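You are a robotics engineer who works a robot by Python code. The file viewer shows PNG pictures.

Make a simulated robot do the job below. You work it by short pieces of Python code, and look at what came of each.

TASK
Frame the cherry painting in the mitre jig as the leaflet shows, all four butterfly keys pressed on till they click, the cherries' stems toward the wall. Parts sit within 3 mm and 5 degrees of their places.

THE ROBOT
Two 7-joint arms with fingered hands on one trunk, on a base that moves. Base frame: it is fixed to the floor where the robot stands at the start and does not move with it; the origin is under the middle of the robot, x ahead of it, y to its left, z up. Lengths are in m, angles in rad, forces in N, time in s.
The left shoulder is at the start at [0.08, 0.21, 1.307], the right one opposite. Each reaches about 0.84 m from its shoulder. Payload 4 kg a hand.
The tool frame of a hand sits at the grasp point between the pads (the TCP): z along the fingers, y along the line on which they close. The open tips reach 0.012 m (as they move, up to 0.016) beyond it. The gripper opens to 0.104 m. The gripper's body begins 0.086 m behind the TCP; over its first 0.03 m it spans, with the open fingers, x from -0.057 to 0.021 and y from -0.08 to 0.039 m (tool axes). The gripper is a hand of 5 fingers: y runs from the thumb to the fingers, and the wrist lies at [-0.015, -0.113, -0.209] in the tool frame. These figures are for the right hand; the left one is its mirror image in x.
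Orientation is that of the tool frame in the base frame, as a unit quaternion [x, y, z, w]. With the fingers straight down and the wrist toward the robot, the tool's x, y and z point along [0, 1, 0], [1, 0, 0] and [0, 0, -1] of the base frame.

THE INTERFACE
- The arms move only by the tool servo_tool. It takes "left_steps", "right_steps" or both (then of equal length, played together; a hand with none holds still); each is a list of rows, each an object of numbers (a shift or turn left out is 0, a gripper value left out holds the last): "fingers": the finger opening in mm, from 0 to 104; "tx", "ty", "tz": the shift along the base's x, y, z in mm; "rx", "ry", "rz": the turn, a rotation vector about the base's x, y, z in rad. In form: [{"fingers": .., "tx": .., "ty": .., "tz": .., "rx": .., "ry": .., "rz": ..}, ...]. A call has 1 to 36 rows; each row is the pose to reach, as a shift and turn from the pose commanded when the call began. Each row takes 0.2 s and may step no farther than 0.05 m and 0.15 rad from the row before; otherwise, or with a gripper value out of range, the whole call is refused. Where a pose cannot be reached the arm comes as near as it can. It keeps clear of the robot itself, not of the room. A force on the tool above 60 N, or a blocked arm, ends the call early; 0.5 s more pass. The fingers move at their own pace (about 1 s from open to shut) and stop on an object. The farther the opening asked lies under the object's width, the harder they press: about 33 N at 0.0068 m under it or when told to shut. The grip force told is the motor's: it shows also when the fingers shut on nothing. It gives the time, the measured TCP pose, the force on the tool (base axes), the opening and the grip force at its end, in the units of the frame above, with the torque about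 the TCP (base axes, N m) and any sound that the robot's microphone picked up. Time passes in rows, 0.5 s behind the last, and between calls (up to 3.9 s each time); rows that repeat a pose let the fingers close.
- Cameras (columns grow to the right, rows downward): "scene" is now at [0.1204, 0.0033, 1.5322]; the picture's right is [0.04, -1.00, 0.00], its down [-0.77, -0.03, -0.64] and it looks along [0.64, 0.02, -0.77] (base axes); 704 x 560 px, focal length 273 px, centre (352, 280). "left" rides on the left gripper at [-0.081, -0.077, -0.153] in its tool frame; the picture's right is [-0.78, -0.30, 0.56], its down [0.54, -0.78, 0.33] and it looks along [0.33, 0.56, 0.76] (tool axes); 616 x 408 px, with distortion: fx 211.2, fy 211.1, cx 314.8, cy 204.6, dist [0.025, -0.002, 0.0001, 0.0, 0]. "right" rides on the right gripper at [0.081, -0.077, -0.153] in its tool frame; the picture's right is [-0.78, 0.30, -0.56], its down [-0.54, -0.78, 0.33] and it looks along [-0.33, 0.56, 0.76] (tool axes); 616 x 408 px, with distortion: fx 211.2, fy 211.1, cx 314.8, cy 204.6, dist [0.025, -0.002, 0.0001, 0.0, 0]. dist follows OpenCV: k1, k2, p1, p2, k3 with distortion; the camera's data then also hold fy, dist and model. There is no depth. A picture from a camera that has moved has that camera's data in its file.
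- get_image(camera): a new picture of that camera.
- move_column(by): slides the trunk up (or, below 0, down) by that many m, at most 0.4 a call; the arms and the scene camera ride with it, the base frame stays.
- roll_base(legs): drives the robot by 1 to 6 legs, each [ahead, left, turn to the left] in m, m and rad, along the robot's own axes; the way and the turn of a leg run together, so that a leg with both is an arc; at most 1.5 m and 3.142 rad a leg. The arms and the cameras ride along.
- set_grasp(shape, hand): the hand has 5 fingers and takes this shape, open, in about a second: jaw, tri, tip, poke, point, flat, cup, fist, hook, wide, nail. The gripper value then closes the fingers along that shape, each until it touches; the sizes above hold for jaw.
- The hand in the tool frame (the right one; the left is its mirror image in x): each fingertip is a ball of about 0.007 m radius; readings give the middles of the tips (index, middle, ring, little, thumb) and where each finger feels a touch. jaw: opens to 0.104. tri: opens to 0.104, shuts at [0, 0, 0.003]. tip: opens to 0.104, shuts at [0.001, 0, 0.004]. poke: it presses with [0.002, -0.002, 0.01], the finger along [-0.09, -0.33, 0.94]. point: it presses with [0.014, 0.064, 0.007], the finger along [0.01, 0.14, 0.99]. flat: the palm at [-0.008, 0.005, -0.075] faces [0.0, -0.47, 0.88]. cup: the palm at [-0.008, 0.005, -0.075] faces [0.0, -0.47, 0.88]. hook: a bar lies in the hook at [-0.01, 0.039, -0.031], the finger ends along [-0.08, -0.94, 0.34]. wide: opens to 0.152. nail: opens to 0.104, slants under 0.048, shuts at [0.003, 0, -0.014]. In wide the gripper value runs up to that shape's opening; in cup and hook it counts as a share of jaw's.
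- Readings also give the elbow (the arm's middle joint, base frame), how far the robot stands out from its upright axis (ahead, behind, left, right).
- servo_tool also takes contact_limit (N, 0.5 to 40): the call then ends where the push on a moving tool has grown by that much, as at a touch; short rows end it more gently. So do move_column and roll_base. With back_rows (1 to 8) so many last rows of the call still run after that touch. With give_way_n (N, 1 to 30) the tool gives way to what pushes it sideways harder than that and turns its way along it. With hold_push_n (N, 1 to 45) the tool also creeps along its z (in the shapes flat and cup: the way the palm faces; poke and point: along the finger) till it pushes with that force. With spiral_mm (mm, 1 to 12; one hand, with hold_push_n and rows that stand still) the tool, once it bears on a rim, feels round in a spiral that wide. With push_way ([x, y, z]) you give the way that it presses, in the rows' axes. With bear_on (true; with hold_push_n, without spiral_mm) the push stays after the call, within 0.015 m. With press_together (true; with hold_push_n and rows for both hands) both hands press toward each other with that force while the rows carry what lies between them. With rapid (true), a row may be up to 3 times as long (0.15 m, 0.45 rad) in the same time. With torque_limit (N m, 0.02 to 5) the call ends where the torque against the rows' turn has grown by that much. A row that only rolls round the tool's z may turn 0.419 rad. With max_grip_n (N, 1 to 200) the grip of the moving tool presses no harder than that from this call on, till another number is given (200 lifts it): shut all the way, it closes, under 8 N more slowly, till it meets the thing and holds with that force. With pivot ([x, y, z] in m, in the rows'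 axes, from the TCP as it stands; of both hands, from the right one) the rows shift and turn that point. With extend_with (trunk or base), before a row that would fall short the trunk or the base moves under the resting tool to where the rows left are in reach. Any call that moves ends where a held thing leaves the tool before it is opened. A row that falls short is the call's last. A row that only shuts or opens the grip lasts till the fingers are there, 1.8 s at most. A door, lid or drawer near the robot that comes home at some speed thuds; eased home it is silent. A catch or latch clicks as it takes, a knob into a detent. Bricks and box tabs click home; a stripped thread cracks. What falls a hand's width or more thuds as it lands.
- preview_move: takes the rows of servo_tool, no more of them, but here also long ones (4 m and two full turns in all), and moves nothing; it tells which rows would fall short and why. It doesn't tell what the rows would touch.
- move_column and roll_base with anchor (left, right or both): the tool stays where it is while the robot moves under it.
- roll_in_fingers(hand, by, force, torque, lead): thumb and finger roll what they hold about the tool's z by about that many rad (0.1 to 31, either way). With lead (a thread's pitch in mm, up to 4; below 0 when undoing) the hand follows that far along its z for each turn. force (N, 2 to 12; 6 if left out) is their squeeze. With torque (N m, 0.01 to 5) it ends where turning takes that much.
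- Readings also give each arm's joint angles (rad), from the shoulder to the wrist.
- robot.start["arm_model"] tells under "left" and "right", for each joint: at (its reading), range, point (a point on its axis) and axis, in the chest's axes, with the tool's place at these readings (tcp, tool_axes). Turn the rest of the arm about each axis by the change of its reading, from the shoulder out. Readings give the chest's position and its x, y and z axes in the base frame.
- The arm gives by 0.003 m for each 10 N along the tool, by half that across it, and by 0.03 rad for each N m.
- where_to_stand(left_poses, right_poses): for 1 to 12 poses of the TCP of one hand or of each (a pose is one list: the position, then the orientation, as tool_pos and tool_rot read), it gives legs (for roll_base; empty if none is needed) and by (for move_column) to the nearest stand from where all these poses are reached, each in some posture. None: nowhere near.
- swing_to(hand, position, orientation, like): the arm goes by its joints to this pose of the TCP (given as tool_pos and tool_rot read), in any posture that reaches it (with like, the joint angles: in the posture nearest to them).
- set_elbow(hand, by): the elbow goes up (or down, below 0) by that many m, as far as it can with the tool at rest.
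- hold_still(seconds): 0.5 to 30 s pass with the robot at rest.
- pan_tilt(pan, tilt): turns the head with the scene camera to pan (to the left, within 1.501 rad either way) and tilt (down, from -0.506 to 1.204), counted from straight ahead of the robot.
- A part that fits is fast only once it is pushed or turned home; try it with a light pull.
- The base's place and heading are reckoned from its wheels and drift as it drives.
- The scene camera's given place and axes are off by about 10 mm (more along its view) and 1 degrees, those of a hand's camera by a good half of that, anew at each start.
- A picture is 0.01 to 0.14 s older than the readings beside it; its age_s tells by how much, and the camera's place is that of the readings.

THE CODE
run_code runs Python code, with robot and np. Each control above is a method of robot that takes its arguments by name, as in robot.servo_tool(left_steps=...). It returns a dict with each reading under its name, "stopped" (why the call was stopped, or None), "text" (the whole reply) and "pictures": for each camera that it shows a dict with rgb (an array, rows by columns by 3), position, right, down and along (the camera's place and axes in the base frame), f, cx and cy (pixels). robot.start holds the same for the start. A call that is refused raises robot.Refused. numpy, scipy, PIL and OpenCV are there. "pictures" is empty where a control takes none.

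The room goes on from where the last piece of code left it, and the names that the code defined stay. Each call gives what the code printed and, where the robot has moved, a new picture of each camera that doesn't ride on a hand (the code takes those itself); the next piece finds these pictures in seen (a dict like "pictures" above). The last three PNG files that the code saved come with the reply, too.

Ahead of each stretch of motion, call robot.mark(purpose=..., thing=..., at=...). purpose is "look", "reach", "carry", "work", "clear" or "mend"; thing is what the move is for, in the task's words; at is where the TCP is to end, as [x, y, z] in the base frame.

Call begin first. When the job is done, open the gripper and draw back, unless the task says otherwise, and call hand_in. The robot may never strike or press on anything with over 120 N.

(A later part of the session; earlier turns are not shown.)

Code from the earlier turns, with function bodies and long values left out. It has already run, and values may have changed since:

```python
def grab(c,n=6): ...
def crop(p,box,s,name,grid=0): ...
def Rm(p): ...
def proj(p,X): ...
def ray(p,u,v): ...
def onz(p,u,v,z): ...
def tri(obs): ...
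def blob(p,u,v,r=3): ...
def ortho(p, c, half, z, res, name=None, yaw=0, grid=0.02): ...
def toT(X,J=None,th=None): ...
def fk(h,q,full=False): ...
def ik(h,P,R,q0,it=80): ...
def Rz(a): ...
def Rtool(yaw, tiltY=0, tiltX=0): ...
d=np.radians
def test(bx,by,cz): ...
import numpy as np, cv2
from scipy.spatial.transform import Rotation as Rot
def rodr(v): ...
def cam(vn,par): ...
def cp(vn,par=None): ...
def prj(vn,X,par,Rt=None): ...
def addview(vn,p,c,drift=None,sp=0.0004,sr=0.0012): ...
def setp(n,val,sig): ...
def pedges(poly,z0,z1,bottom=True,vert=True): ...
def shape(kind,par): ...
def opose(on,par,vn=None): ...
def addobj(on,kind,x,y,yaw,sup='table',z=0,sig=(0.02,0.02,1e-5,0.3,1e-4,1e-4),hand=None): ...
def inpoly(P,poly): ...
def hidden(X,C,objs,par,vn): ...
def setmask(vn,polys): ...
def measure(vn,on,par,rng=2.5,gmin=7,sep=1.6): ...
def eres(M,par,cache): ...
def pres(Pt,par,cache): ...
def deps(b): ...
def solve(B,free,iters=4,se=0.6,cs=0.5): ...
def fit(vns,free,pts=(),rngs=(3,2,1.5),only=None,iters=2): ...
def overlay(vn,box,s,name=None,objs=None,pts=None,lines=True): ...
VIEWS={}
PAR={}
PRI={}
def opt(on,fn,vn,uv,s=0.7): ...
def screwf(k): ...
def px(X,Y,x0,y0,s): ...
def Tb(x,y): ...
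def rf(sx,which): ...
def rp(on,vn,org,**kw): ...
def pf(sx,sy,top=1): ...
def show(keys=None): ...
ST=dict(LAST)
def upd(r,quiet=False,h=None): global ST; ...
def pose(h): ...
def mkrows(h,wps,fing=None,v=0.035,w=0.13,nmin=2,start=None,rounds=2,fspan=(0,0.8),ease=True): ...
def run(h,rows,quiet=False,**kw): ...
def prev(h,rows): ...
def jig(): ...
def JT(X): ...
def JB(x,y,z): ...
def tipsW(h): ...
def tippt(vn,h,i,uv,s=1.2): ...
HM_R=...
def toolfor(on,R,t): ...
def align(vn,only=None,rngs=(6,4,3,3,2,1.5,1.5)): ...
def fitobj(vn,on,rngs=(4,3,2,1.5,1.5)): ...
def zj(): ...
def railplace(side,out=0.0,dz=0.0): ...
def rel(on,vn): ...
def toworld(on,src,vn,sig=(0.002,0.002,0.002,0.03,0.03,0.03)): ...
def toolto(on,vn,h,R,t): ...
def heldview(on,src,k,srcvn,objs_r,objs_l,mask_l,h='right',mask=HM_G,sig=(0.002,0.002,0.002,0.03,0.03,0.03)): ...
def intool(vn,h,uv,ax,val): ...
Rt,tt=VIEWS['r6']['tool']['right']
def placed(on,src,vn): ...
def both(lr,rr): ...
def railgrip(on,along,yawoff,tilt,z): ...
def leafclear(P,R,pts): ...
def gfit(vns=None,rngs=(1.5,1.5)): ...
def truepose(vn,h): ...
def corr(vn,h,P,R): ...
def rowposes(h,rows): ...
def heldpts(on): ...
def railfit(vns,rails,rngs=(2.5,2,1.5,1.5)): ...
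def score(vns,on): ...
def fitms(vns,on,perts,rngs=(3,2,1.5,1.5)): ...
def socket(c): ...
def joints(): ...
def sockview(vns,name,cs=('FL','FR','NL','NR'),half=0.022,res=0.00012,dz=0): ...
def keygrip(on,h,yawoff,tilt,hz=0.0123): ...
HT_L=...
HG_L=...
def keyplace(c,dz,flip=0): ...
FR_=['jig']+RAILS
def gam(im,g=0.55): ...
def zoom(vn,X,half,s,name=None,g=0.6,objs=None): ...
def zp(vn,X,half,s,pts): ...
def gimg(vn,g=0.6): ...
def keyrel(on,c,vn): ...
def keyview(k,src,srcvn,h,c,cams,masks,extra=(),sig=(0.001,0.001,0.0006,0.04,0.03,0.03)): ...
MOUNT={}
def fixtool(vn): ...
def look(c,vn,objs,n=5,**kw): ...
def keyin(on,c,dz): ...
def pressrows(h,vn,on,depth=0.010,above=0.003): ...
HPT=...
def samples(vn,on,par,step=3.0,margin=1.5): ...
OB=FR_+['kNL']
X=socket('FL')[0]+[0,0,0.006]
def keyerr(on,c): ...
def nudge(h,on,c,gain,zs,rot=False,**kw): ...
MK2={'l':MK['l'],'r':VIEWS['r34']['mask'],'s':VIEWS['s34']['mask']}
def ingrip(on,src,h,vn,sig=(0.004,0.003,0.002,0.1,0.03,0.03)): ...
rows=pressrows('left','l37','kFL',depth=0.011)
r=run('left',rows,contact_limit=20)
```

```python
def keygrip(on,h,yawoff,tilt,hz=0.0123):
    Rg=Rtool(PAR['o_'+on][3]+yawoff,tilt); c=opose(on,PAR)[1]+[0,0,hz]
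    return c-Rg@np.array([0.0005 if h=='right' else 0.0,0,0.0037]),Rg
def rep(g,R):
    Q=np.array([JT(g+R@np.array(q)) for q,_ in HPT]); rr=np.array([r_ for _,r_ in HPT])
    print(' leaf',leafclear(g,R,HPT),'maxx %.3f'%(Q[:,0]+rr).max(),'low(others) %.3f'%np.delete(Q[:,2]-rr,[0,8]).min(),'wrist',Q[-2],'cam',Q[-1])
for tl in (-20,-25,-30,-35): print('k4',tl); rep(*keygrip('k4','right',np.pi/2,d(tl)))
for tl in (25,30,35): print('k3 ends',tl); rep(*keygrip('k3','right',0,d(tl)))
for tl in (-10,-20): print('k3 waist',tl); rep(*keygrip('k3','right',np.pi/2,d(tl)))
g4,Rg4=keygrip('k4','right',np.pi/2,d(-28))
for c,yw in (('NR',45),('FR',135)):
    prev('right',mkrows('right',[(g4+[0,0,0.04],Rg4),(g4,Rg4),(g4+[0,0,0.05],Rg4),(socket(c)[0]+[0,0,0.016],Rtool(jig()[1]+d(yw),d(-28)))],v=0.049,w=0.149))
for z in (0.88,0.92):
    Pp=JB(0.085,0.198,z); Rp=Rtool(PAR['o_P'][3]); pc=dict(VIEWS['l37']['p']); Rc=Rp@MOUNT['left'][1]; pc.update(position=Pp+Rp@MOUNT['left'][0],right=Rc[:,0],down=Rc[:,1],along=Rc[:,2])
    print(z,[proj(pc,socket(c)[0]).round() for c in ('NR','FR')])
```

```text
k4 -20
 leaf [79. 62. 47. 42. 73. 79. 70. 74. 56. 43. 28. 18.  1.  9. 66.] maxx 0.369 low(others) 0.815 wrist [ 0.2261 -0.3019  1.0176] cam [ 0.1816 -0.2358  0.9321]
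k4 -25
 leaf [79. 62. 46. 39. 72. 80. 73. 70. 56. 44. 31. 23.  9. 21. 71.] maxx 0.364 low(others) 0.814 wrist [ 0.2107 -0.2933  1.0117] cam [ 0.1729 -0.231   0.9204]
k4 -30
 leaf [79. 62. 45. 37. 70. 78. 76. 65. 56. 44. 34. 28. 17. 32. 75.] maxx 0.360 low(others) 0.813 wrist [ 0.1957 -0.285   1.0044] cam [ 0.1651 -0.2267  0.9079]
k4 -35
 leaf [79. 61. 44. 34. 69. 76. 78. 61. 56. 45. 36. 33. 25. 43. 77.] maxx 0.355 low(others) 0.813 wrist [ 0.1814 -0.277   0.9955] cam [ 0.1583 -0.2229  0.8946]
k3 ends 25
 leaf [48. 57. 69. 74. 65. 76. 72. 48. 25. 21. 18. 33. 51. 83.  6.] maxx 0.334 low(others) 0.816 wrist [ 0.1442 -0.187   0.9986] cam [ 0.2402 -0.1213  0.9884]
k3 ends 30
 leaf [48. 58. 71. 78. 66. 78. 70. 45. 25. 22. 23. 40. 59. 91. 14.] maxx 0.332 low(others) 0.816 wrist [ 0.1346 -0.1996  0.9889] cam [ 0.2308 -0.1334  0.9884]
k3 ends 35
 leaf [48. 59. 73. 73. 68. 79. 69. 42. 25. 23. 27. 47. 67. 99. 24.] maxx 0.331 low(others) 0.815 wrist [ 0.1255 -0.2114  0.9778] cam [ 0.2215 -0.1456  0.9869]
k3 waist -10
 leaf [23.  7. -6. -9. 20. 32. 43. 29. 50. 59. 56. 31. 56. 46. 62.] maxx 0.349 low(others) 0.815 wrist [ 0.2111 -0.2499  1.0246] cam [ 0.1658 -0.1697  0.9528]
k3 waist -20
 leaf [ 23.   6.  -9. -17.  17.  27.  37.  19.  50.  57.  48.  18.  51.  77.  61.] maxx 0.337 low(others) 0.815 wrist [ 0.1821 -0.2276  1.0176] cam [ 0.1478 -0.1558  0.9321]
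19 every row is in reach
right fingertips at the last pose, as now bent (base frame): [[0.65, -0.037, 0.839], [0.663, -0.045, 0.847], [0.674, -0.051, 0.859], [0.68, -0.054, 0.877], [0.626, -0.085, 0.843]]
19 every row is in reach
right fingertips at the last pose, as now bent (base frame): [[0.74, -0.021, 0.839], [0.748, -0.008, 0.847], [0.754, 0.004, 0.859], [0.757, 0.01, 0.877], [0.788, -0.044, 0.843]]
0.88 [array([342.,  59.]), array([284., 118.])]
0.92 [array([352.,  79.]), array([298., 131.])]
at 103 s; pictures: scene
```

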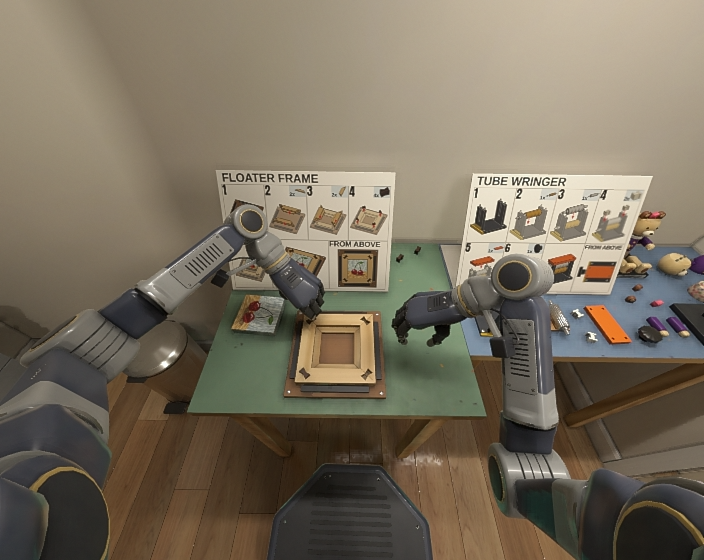

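```python
import inspect
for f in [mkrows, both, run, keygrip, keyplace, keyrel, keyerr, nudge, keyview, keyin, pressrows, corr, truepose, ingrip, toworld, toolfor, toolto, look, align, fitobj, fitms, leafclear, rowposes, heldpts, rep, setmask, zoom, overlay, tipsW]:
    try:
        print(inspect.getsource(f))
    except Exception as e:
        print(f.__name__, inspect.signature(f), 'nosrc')
print(pose('left'), pose('right'))
print(PAR['o_P'], PAR['o_k3'], PAR['o_k4'])
```

```text
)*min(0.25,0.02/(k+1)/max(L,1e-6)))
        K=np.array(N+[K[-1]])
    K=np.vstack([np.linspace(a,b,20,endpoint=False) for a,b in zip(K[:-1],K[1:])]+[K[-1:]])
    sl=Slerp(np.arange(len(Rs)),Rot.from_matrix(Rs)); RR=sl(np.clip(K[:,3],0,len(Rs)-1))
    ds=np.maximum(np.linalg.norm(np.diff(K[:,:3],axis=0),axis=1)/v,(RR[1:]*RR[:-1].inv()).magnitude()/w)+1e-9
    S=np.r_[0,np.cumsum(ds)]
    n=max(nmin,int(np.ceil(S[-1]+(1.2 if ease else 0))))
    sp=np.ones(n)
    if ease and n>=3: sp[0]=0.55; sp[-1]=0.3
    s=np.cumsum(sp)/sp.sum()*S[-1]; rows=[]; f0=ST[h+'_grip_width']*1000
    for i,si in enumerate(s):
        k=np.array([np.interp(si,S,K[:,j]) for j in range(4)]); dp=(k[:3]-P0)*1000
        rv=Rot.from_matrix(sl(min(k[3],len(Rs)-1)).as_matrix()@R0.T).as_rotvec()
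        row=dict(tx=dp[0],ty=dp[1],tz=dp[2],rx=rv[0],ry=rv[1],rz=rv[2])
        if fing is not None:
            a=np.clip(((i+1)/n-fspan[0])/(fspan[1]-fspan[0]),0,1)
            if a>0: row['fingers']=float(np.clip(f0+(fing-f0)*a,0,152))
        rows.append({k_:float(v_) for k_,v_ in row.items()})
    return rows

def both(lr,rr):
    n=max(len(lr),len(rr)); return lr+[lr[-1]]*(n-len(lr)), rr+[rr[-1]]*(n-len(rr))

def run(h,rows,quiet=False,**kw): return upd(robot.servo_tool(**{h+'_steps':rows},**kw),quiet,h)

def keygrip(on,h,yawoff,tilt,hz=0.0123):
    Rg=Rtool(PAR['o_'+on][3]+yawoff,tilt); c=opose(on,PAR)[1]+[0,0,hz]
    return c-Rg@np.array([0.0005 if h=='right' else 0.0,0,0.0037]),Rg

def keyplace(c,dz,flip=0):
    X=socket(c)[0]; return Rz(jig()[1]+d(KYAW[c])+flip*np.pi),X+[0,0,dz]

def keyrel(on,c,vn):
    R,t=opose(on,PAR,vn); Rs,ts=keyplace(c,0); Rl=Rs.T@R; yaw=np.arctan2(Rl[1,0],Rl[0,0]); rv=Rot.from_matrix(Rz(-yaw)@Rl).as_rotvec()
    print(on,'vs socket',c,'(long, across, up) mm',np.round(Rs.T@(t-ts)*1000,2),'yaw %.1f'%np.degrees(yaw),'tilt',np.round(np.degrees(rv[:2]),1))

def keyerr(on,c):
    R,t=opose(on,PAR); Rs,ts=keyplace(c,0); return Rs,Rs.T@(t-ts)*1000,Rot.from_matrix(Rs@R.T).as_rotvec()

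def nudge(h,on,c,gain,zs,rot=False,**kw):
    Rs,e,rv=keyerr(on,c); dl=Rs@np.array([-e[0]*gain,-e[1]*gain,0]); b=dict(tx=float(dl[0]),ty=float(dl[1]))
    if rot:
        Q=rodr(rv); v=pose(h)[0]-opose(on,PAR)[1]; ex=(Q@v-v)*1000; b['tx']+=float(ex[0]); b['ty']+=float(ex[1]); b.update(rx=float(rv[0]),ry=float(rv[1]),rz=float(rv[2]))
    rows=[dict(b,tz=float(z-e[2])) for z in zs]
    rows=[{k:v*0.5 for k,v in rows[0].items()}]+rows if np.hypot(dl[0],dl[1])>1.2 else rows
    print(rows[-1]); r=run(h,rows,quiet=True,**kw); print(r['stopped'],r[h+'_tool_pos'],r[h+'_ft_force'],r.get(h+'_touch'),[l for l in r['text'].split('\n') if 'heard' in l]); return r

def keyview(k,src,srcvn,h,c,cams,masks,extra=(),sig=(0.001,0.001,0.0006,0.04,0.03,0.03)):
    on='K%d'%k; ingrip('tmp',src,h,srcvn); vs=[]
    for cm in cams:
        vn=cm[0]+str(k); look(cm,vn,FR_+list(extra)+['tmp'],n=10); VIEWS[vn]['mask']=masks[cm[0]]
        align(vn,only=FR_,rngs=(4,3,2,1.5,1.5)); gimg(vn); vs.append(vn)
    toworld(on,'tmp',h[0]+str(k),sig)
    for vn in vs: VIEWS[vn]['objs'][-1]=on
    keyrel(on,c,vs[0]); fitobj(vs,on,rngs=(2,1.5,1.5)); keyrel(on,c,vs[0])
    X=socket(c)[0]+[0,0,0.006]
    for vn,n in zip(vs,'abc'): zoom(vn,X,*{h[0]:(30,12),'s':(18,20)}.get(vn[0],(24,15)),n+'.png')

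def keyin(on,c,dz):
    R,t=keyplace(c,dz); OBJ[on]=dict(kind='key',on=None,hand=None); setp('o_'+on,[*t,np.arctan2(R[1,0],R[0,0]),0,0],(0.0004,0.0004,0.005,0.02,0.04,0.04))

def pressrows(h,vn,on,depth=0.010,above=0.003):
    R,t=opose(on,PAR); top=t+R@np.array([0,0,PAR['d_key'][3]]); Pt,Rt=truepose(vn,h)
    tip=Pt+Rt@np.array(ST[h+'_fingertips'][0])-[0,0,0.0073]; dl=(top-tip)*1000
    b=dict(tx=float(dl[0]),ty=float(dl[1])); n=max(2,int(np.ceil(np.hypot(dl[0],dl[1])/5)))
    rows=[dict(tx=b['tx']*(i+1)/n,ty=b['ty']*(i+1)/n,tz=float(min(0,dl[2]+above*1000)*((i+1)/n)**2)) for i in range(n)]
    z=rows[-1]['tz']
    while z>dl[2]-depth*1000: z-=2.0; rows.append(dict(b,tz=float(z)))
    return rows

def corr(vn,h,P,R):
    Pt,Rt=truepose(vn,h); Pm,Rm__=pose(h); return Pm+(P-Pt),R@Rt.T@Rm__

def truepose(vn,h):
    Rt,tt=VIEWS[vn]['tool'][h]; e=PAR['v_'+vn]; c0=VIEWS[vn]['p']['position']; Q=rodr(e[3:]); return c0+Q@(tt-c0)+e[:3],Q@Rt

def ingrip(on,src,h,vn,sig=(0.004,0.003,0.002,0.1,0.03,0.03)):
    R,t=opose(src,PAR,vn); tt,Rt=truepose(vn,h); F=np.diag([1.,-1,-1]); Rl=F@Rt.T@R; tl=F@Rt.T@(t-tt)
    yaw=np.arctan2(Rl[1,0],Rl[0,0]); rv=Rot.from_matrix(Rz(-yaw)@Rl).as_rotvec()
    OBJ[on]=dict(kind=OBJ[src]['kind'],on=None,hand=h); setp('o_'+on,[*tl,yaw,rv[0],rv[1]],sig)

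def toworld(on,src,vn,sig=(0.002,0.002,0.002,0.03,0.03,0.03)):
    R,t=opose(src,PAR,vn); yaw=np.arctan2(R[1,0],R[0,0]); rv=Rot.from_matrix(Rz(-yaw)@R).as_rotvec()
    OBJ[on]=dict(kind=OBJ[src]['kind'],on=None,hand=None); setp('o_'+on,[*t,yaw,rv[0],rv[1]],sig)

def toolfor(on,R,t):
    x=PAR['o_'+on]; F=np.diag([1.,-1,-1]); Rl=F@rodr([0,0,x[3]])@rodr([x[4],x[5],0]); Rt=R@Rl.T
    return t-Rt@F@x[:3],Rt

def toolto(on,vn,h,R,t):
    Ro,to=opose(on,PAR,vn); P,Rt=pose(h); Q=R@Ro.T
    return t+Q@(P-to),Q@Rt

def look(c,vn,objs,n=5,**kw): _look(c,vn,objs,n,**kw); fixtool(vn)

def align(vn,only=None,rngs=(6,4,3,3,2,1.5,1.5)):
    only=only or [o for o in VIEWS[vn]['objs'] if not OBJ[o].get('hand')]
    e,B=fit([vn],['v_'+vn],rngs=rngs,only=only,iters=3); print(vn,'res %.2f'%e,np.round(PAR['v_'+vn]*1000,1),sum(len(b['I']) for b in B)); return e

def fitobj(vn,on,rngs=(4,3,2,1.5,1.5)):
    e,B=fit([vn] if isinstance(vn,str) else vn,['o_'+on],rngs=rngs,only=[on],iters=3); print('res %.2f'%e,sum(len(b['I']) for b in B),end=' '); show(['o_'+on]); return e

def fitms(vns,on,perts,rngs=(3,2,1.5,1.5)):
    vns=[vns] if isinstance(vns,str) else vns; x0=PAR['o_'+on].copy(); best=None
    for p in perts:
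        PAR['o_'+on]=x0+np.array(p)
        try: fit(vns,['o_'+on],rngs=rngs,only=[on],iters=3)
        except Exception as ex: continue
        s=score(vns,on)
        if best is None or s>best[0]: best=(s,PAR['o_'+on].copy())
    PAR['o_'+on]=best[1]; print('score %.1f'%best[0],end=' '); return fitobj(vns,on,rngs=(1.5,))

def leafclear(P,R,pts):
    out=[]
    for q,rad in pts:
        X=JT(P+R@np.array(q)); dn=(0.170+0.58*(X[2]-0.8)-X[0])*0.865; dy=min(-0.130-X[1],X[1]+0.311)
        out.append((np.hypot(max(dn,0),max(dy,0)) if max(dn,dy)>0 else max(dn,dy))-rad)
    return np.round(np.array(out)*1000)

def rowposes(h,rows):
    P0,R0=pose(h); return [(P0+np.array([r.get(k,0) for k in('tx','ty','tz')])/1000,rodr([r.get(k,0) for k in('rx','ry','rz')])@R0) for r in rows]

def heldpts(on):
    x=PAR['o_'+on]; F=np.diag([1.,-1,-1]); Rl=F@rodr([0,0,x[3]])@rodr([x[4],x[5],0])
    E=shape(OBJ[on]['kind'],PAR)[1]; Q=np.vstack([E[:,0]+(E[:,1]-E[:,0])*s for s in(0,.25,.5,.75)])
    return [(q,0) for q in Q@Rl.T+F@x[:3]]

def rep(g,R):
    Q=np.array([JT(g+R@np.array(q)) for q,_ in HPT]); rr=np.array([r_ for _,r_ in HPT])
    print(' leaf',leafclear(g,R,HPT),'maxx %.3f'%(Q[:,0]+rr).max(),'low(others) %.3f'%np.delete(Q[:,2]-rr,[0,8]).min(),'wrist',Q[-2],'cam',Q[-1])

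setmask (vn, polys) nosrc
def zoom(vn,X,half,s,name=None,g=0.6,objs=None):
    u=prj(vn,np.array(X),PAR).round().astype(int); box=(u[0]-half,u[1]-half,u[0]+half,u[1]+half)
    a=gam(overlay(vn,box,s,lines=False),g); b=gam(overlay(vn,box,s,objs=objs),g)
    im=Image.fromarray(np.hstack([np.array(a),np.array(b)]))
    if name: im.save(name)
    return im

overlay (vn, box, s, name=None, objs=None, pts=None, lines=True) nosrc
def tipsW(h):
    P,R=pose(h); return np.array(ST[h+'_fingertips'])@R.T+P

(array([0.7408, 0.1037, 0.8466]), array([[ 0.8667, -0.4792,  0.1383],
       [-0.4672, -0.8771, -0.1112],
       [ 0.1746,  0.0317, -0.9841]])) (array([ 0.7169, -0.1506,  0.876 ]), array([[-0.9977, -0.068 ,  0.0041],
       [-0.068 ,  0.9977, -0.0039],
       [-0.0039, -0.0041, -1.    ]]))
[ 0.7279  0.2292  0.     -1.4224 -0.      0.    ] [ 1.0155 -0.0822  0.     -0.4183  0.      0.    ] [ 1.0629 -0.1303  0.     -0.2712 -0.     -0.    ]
at 103 s; pictures: none, as the robot has not moved
```

```python
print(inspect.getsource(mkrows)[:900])
print(ST['left_grip_width'],ST['right_grip_width'],ST['left_fingertips'],ST['right_fingertips'])
g4,R4=keygrip('k4','right',np.pi/2,d(-31)); print(g4,JT(g4)); rep(g4,R4)
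P0,R0=pose('right')
pre=g4+[0,0,0.016]
rr=mkrows('right',[(pre+np.array([-0.03,0,0.02]),R4),(pre,R4)],fing=19,v=0.04,w=0.12)
print(len(rr))
for P,R in rowposes('right',rr): print(np.round(JT(P),3),leafclear(P,R,HPT).min())
Pl,Rl=pose('left')
lr=mkrows('left',[(Pl+[0,0,0.03],Rl),(JB(0.085,0.198,0.88),Rtool(PAR['o_P'][3]))],v=0.03,w=0.12)
print(len(lr))
a,b=both(lr,rr)
print(robot.preview_move(left_steps=a,right_steps=b)['text'][:600])
print(HPT)
print(HT_L,HG_L)
```

```text
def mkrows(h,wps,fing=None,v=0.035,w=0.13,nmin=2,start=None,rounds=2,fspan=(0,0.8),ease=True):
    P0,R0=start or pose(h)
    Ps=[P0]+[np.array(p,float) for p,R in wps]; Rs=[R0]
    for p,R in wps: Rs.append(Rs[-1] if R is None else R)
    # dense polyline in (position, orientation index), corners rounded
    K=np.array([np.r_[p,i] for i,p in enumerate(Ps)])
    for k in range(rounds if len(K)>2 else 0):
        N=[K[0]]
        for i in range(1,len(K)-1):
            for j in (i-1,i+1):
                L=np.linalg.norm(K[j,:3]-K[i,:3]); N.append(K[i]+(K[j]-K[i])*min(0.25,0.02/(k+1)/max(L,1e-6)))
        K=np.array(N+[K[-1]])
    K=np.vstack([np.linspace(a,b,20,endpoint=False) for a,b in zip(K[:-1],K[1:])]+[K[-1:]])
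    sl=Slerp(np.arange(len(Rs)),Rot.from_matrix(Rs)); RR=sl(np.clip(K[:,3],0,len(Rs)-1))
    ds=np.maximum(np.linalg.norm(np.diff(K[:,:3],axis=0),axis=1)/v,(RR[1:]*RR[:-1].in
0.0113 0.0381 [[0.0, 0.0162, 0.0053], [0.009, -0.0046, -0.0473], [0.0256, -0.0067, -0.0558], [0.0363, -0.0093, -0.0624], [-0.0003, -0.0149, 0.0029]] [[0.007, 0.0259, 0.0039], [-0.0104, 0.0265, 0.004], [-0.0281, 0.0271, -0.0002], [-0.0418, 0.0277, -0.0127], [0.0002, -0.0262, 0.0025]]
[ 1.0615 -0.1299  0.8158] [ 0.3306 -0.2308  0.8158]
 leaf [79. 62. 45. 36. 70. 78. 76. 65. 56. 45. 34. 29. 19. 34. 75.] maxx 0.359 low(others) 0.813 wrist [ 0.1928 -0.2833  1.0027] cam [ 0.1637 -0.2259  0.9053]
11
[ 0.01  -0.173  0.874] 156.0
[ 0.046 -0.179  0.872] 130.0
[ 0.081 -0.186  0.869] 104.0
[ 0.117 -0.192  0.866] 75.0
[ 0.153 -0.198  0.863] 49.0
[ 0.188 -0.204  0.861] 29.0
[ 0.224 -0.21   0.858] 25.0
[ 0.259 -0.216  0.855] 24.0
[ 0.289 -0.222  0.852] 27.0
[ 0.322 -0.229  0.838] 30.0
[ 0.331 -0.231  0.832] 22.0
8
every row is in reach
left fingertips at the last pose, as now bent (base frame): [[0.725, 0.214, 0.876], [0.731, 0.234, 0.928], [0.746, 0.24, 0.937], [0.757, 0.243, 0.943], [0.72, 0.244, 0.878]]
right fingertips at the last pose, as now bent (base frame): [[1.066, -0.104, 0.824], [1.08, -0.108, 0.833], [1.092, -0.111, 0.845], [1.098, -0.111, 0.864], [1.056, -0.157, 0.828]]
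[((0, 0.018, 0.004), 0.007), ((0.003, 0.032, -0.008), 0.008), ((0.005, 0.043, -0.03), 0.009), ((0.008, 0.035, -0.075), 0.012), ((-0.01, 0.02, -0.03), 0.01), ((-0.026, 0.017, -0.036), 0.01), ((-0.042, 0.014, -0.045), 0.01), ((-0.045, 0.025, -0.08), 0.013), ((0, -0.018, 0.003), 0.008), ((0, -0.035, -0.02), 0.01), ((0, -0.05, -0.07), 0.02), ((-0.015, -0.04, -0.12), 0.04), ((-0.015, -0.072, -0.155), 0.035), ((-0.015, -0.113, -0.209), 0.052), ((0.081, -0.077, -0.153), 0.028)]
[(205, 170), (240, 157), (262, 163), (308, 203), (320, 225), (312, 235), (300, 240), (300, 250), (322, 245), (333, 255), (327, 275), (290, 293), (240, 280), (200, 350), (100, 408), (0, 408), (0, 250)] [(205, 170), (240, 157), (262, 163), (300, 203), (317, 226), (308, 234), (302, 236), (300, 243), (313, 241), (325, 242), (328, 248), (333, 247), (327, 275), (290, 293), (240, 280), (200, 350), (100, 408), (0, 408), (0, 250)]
at 103 s; pictures: scene
```

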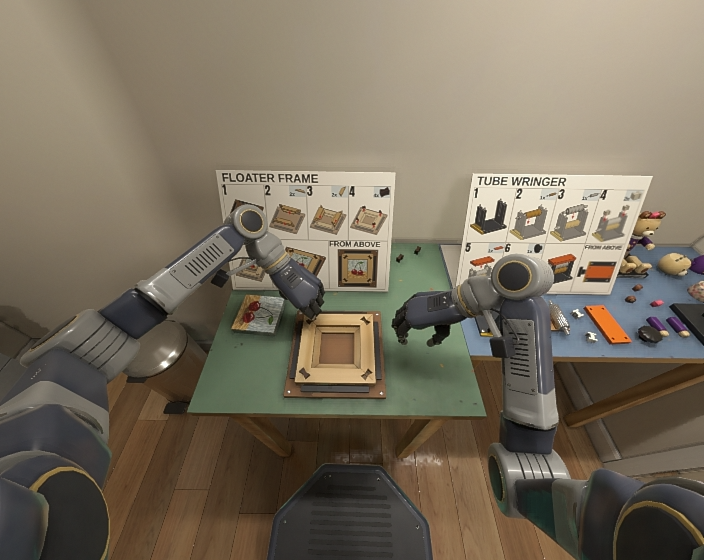

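```python
robot.mark(purpose='reach',thing='third butterfly key',at=[float(x) for x in g4])
upd(robot.set_grasp('tip','right'),True,'right')
rr=mkrows('right',[(pre+np.array([-0.03,0,0.02]),R4),(pre,R4)],fing=19,v=0.04,w=0.12,fspan=(0,0.4))
Pl,Rl=pose('left')
lr=mkrows('left',[(Pl+[0,0,0.03],Rl),(JB(0.085,0.198,0.88),Rtool(PAR['o_P'][3]))],v=0.03,w=0.12)
a,b=both(lr,rr)
r=robot.servo_tool(left_steps=a,right_steps=b); upd(r,True,'right'); print(r['text'][:1500])
look('right','r38',['k3','k4'],n=10)
look('left','l38',FR_+['P'],n=10)
overlay('r38',(0,0,616,408),2,'a.png'); overlay('l38',(0,0,616,408),2,'b.png')
```

```text
Traceback (most recent call last):
  File "code78", line 2, in <module>
    upd(robot.set_grasp('tip','right'),True,'right')
        ~~~~~~~~~~~~~~~^^^^^^^^^^^^^^^
TypeError: Robot.__getattr__.<locals>.call() takes 0 positional arguments but 2 were given
at 103 s; pictures: none, as the robot has not moved
```

```python
upd(robot.set_grasp(shape='tip',hand='right'),True,'right')
rr=mkrows('right',[(pre+np.array([-0.03,0,0.02]),R4),(pre,R4)],fing=19,v=0.04,w=0.12,fspan=(0,0.4))
Pl,Rl=pose('left')
lr=mkrows('left',[(Pl+[0,0,0.03],Rl),(JB(0.085,0.198,0.88),Rtool(PAR['o_P'][3]))],v=0.03,w=0.12)
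a,b=both(lr,rr)
r=robot.servo_tool(left_steps=a,right_steps=b); upd(r,True,'right'); print(r['text'][:1500])
look('right','r38',['k3','k4'],n=10)
look('left','l38',FR_+['P'],n=10)
overlay('r38',(0,0,616,408),2,'a.png'); overlay('l38',(0,0,616,408),2,'b.png')
```

```text
time_s: 106.4
left_tool_pos: [0.7228, 0.2299, 0.881]
left_tool_rot: [0.997, 0.073, 0.0, -0.003]
left_ft_force: [-0.6, -0.1, 0.4]
left_moment: [-0.01, -0.01, -0.02]
left_grip_width: 0.0125
left_finger_force: 0.2
left_shape: tip
left_fingertips: [[0.0005, 0.0141, 0.0038], [0.009, -0.0046, -0.0473], [0.0256, -0.0067, -0.0558], [0.0363, -0.0093, -0.0624], [-0.0003, -0.0149, 0.0029]]
left_joint angles: [0.951, 1.122, -1.262, 1.286, 1.679, -1.588, -1.367]
left_elbow: [0.4215, 0.3615, 1.0398]
right_tool_pos: [1.0625, -0.1271, 0.8311]
right_tool_rot: [0.131, 0.955, -0.036, 0.266]
right_ft_force: [0.0, -0.4, 0.2]
right_moment: [0.02, -0.05, 0.04]
right_grip_width: 0.017
right_finger_force: 0.0
right_shape: tip
right_fingertips: [[0.0009, 0.0164, 0.0054], [-0.0086, -0.004, -0.0474], [-0.0248, -0.007, -0.0567], [-0.0356, -0.0087, -0.0625], [0.0002, -0.018, 0.0028]]
right_joint angles: [0.178, 0.916, -0.346, 0.752, 0.665, -0.904, -1.335]
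right_elbow: [0.6509, -0.3007, 0.9807]
left joints allow a turn about the tool's z of: [1.92, -2.618]
right joints allow a turn about the tool's z of: [2.269, -0.524]
trunk travel left (down, up): [-0.552, 0.288]
robot x, y, heading: [0.3035, -0.1148, 0.22]
stands out: [0.774, 0.27, 0.51, 0.314]
chest position: [0.3057, -0.1127, 1.1782]
chest axes: [[0.9762, 0.2169, -0.003], [-0.2169, 0.9762, -0.0006], [0.0028, 0.0012, 1.0]]
head pan, tilt: [0.037, 0.869]
at 106 s; pictures: scene, a.png, b.png
```

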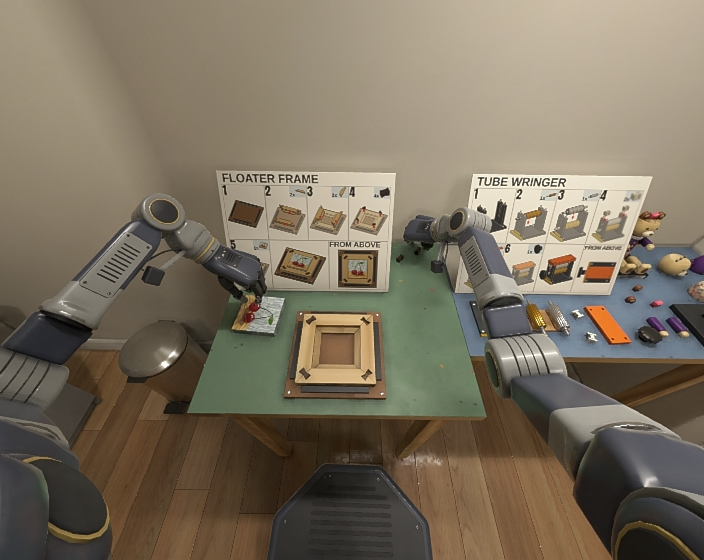

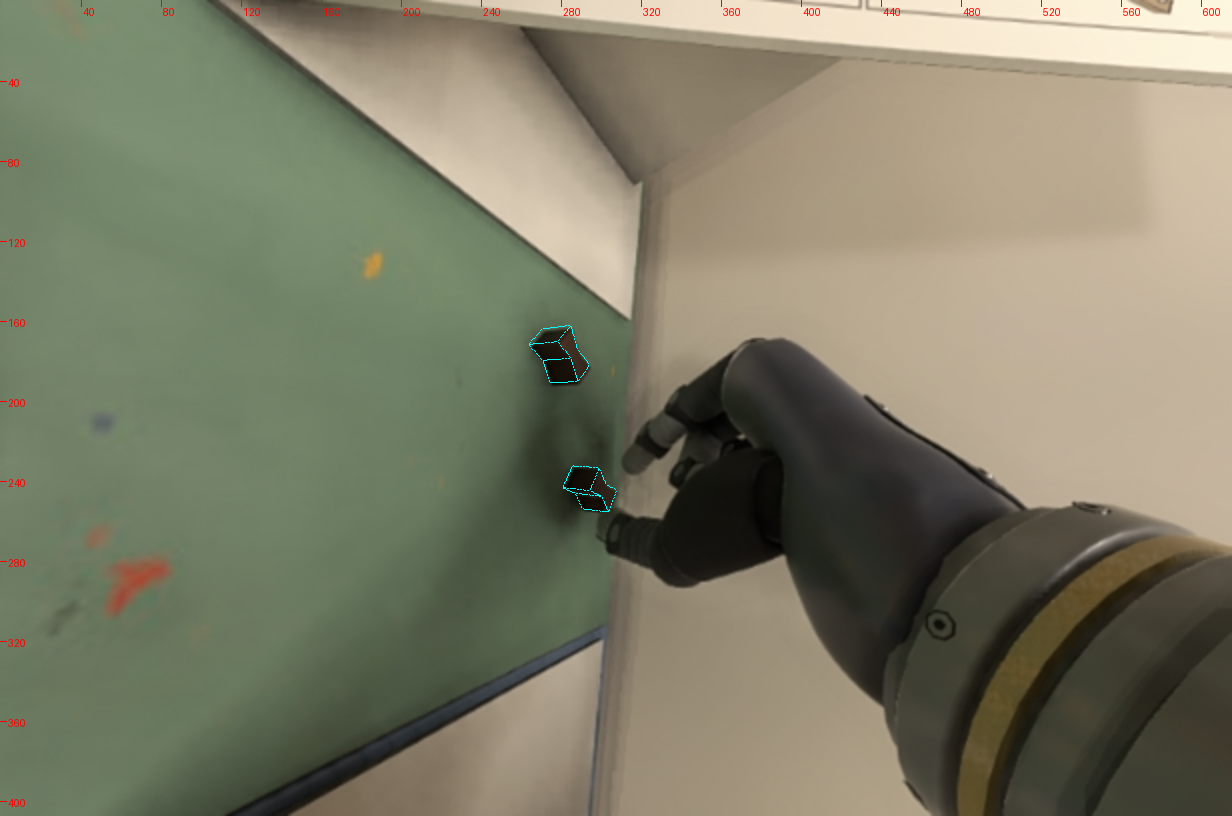

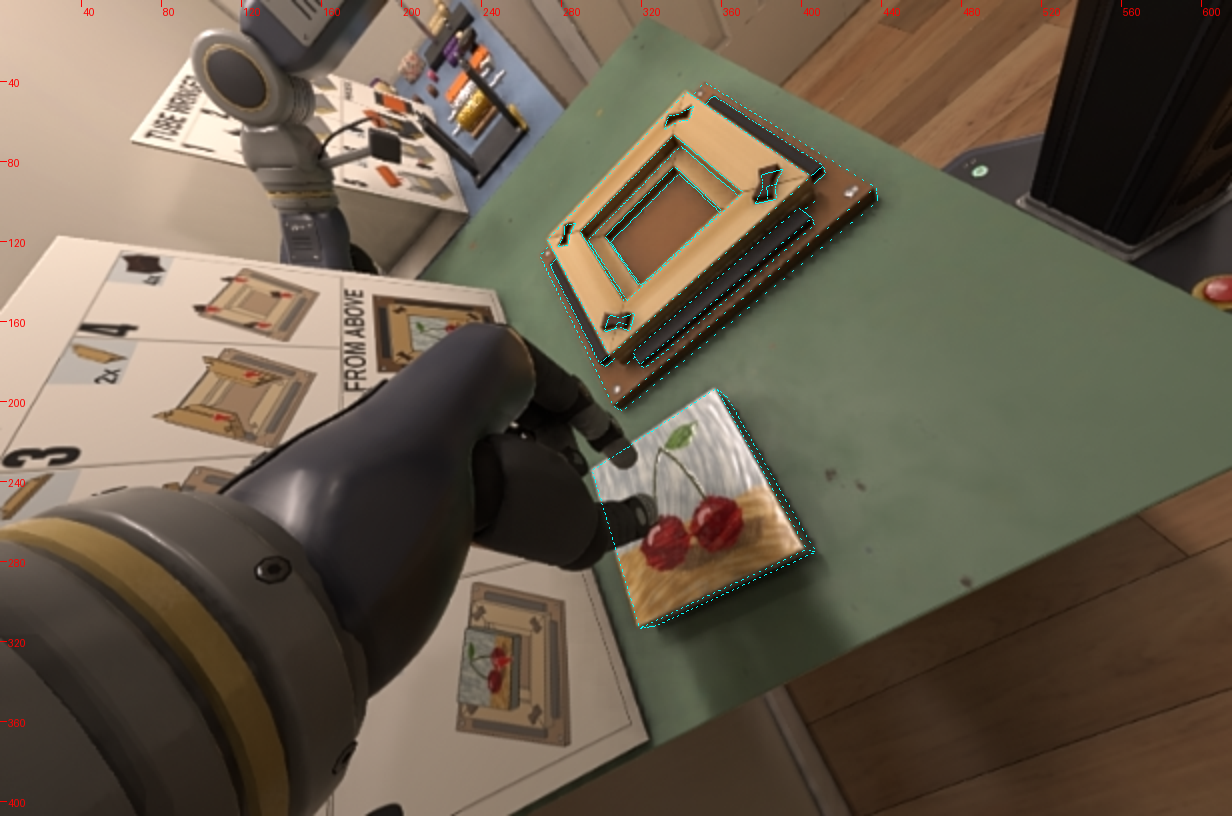

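```python
HT_R=[(630-x,y) for x,y in HT_L[:8]]+[(305,254),(297,255),(296,272),(340,295),(390,280),(430,350),(530,408),(616,408),(616,250)]
setmask('r38',[HT_R])
print(PRI['o_k4'],PRI['o_k3'],PRI['v_r38'])
print([ (k,v['objs']) for k,v in VIEWS.items() if 'k4' in v['objs']])
zoom('r38',opose('k4',PAR)[1]+[0,0,0.008],24,14,'a.png',g=0.5)
zoom('r38',opose('k3',PAR)[1]+[0,0,0.008],24,14,'b.png',g=0.5)
```

```text
(array([ 1.0722, -0.1315,  0.    , -0.3744,  0.    ,  0.    ]), array([0.02  , 0.02  , 0.    , 1.    , 0.0001, 0.0001])) (array([ 1.0253, -0.0822,  0.    , -0.4744,  0.    ,  0.    ]), array([0.02  , 0.02  , 0.    , 1.    , 0.0001, 0.0001])) (array([0., 0., 0., 0., 0., 0.]), array([0.0004, 0.0004, 0.0004, 0.0012, 0.0012, 0.0012]))
[('s0', ['jig', 'A', 'B', 'C', 'D', 'P', 'k1', 'k2', 'k3', 'k4']), ('s1', ['jig', 'A', 'B', 'C', 'D', 'P', 'k1', 'k2', 'k3', 'k4']), ('l0', ['jig', 'A', 'B', 'C', 'D', 'P', 'k1', 'k2', 'k3', 'k4']), ('l1', ['jig', 'A', 'B', 'C', 'D', 'P', 'k1', 'k2', 'k3', 'k4']), ('r0', ['jig', 'A', 'B', 'C', 'D', 'P', 'k1', 'k2', 'k3', 'k4']), ('r1', ['jig', 'A', 'B', 'C', 'D', 'P', 'k1', 'k2', 'k3', 'k4']), ('r2', ['jig', 'A', 'B', 'C', 'D', 'P', 'k1', 'k2', 'k3', 'k4']), ('s2', ['jig', 'A', 'B', 'C', 'D', 'P', 'k1', 'k2', 'k3', 'k4']), ('l2', ['jig', 'A', 'B', 'C', 'D', 'P', 'k1', 'k2', 'k3', 'k4']), ('r3', ['jig', 'A', 'B', 'C', 'D', 'P', 'k1', 'k2', 'k3', 'k4']), ('r4', ['jig', 'A', 'C', 'D', 'P', 'k1', 'k2', 'k3', 'k4', 'Bh']), ('s5', ['jig', 'A', 'C', 'D', 'P', 'k1', 'k2', 'k3', 'k4']), ('r8', ['jig', 'A', 'C', 'D', 'P', 'k1', 'k2', 'k3', 'k4']), ('r9', ['jig', 'A', 'D', 'P', 'k1', 'k2', 'k3', 'k4', 'Rn', 'Ch']), ('r10', ['jig', 'A', 'D', 'P', 'k1', 'k2', 'k3', 'k4', 'Rn', 'Ch']), ('r14', ['jig', 'A', 'D', 'P', 'k1', 'k2', 'k3', 'k4', 'Rn', 'Rf']),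 ('r15', ['jig', 'A', 'P', 'k1', 'k2', 'k3', 'k4', 'Rn', 'Rf', 'Dh']), ('r16', ['jig', 'A', 'P', 'k1', 'k2', 'k3', 'k4', 'Rn', 'Rf', 'Dh']), ('r38', ['k3', 'k4'])]
at 106 s; pictures: a.png, b.png
```

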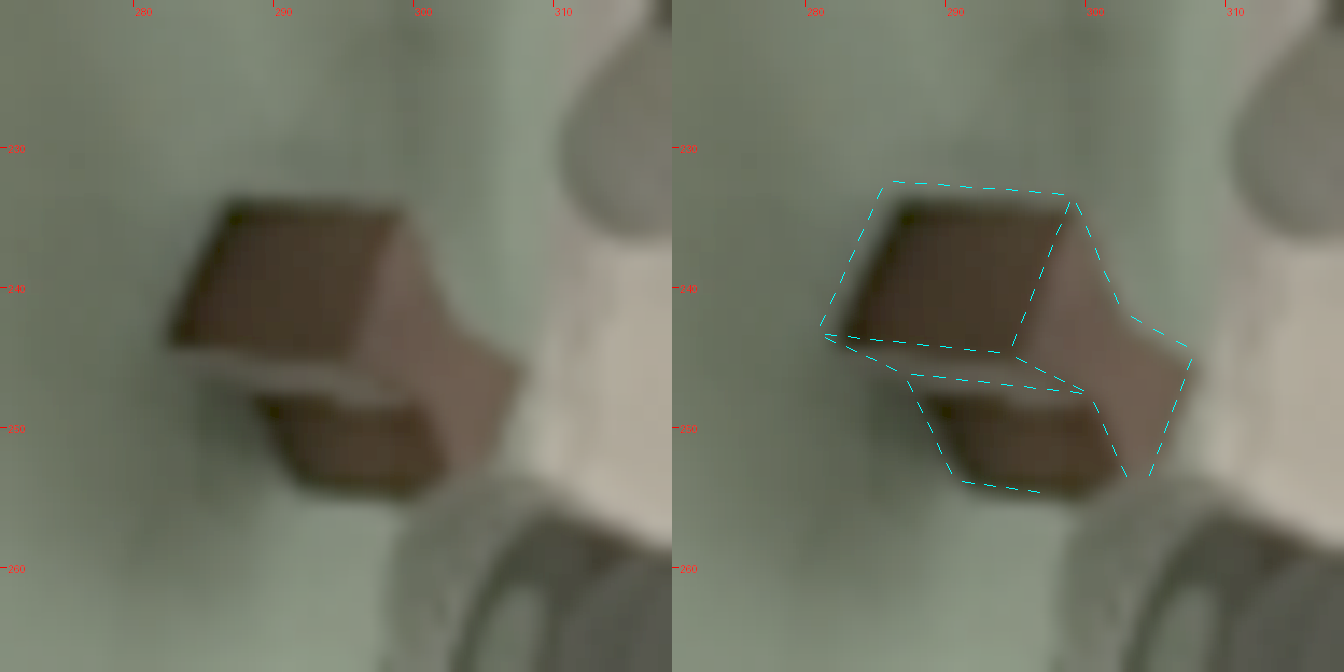

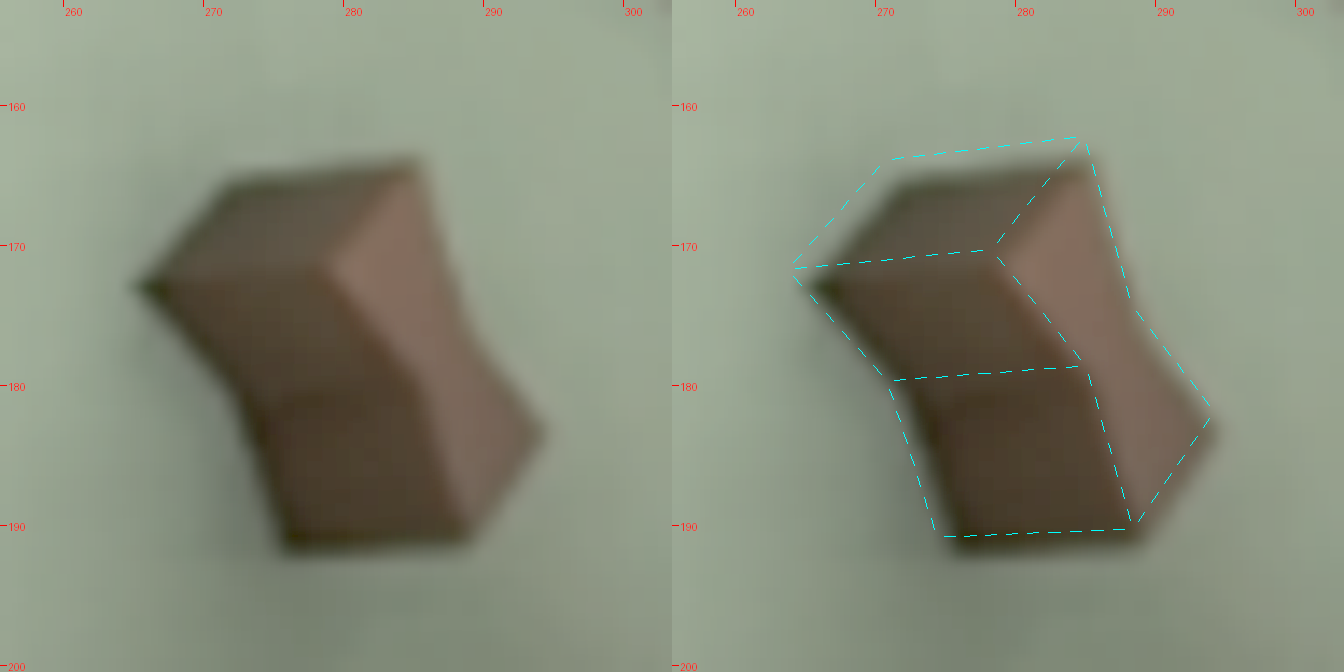

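```python
for k in('k3','k4'):
    setp('o_'+k,PAR['o_'+k].copy(),(0.0008,0.0008,0,0.06,0.0001,0.0001))
PRI['v_r38']=(np.zeros(6),np.array([0.0008,0.0008,0.0008,0.003,0.003,0.003]))
e,B=fit(['r38'],['v_r38','o_k3','o_k4'],rngs=(3,2,1.5,1.5),iters=3); print(e,np.round(PAR['v_r38']*1000,2)); show(['o_k3','o_k4'])
zoom('r38',opose('k4',PAR)[1]+[0,0,0.008],24,14,'a.png',g=0.5)
zoom('r38',opose('k3',PAR)[1]+[0,0,0.008],24,14,'b.png',g=0.5)
g4,R4=keygrip('k4','right',np.pi/2,d(-31)); Pc,Rc=corr('r38','right',g4,R4); print(g4,Pc-pose('right')[0],np.degrees(Rot.from_matrix(Rc@pose('right')[1].T).as_rotvec()))
Pt,Rt=truepose('r38','right'); tips=np.array(ST['right_fingertips'])[[0,4]]@Rt.T+Pt
overlay('r38',(270,200,360,290),10,'c.png',pts=list(tips))
```

```text
<string>:157: RuntimeWarning: divide by zero encountered in divide
<string>:157: RuntimeWarning: invalid value encountered in divide
<string>:106: RuntimeWarning: invalid value encountered in cast
Traceback (most recent call last):
  File "code81", line 4, in <module>
    e,B=fit(['r38'],['v_r38','o_k3','o_k4'],rngs=(3,2,1.5,1.5),iters=3); print(e,np.round(PAR['v_r38']*1000,2)); show(['o_k3','o_k4'])
        ~~~^^^^^^^^^^^^^^^^^^^^^^^^^^^^^^^^^^^^^^^^^^^^^^^^^^^^^^^^^^^^
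ValueError: need at least one array to concatenate
at 106 s; pictures: none, as the robot has not moved
```

```python
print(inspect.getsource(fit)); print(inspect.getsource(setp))
setp('o_k3',[1.0155,-0.0822,0,-0.4183,0,0],(0.0008,0.0008,1e-5,0.06,0.0001,0.0001))
setp('o_k4',[1.0629,-0.1303,0,-0.2712,0,0],(0.0008,0.0008,1e-5,0.06,0.0001,0.0001))
PAR['v_r38']=np.zeros(6)
e,B=fit(['r38'],['v_r38','o_k3','o_k4'],rngs=(3,2,1.5,1.5),iters=3); print(e,np.round(PAR['v_r38']*1000,2)); show(['o_k3','o_k4'])
zoom('r38',opose('k4',PAR)[1]+[0,0,0.008],24,14,'a.png',g=0.5)
zoom('r38',opose('k3',PAR)[1]+[0,0,0.008],24,14,'b.png',g=0.5)
g4,R4=keygrip('k4','right',np.pi/2,d(-31)); Pc,Rc=corr('r38','right',g4,R4); print(g4,Pc-pose('right')[0],np.degrees(Rot.from_matrix(Rc@pose('right')[1].T).as_rotvec()))
Pt,Rt=truepose('r38','right'); tips=np.array(ST['right_fingertips'])[[0,4]]@Rt.T+Pt
overlay('r38',(270,200,360,290),10,'c.png',pts=list(tips))
```

```text
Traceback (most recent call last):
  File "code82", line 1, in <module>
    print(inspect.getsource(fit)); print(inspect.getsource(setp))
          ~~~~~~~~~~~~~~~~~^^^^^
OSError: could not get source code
at 106 s; pictures: none, as the robot has not moved
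```

```python
setp('o_k3',[1.0155,-0.0822,0,-0.4183,0,0],(0.0008,0.0008,1e-5,0.06,0.0001,0.0001))
setp('o_k4',[1.0629,-0.1303,0,-0.2712,0,0],(0.0008,0.0008,1e-5,0.06,0.0001,0.0001))
PAR['v_r38']=np.zeros(6)
print([k for k,v in PAR.items() if not np.all(np.isfinite(v))], PRI['o_k4'])
e,B=fit(['r38'],['v_r38','o_k3','o_k4'],rngs=(3,2,1.5,1.5),iters=3); print(e,np.round(PAR['v_r38']*1000,2)); show(['o_k3','o_k4'])
zoom('r38',opose('k4',PAR)[1]+[0,0,0.008],24,14,'a.png',g=0.5)
zoom('r38',opose('k3',PAR)[1]+[0,0,0.008],24,14,'b.png',g=0.5)
g4,R4=keygrip('k4','right',np.pi/2,d(-31)); Pc,Rc=corr('r38','right',g4,R4); print(g4,Pc-pose('right')[0],np.degrees(Rot.from_matrix(Rc@pose('right')[1].T).as_rotvec()))
Pt,Rt=truepose('r38','right'); tips=np.array(ST['right_fingertips'])[[0,4]]@Rt.T+Pt
overlay('r38',(270,200,360,290),10,'c.png',pts=list(tips))
```

```text
[] (array([ 1.0629, -0.1303,  0.    , -0.2712,  0.    ,  0.    ]), array([0.0008, 0.0008, 0.    , 0.06  , 0.0001, 0.0001]))
0.1485100678419583 [-0.43  0.38 -0.21  0.21  1.73  1.24]
o_k3 [1015.8  -82.5    0.  -427.4    0.    -0. ] [ 0.5  0.5  0.  18.8  0.1  0.1]
o_k4 [1063.  -130.4    0.  -278.8    0.    -0. ] [ 0.6  0.5  0.  19.3  0.1  0.1]
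[ 1.0616 -0.13    0.8158] [-0.0008 -0.0013 -0.0144] [ 0.0684 -0.1269 -0.4458]
at 106 s; pictures: a.png, b.png, c.png
```

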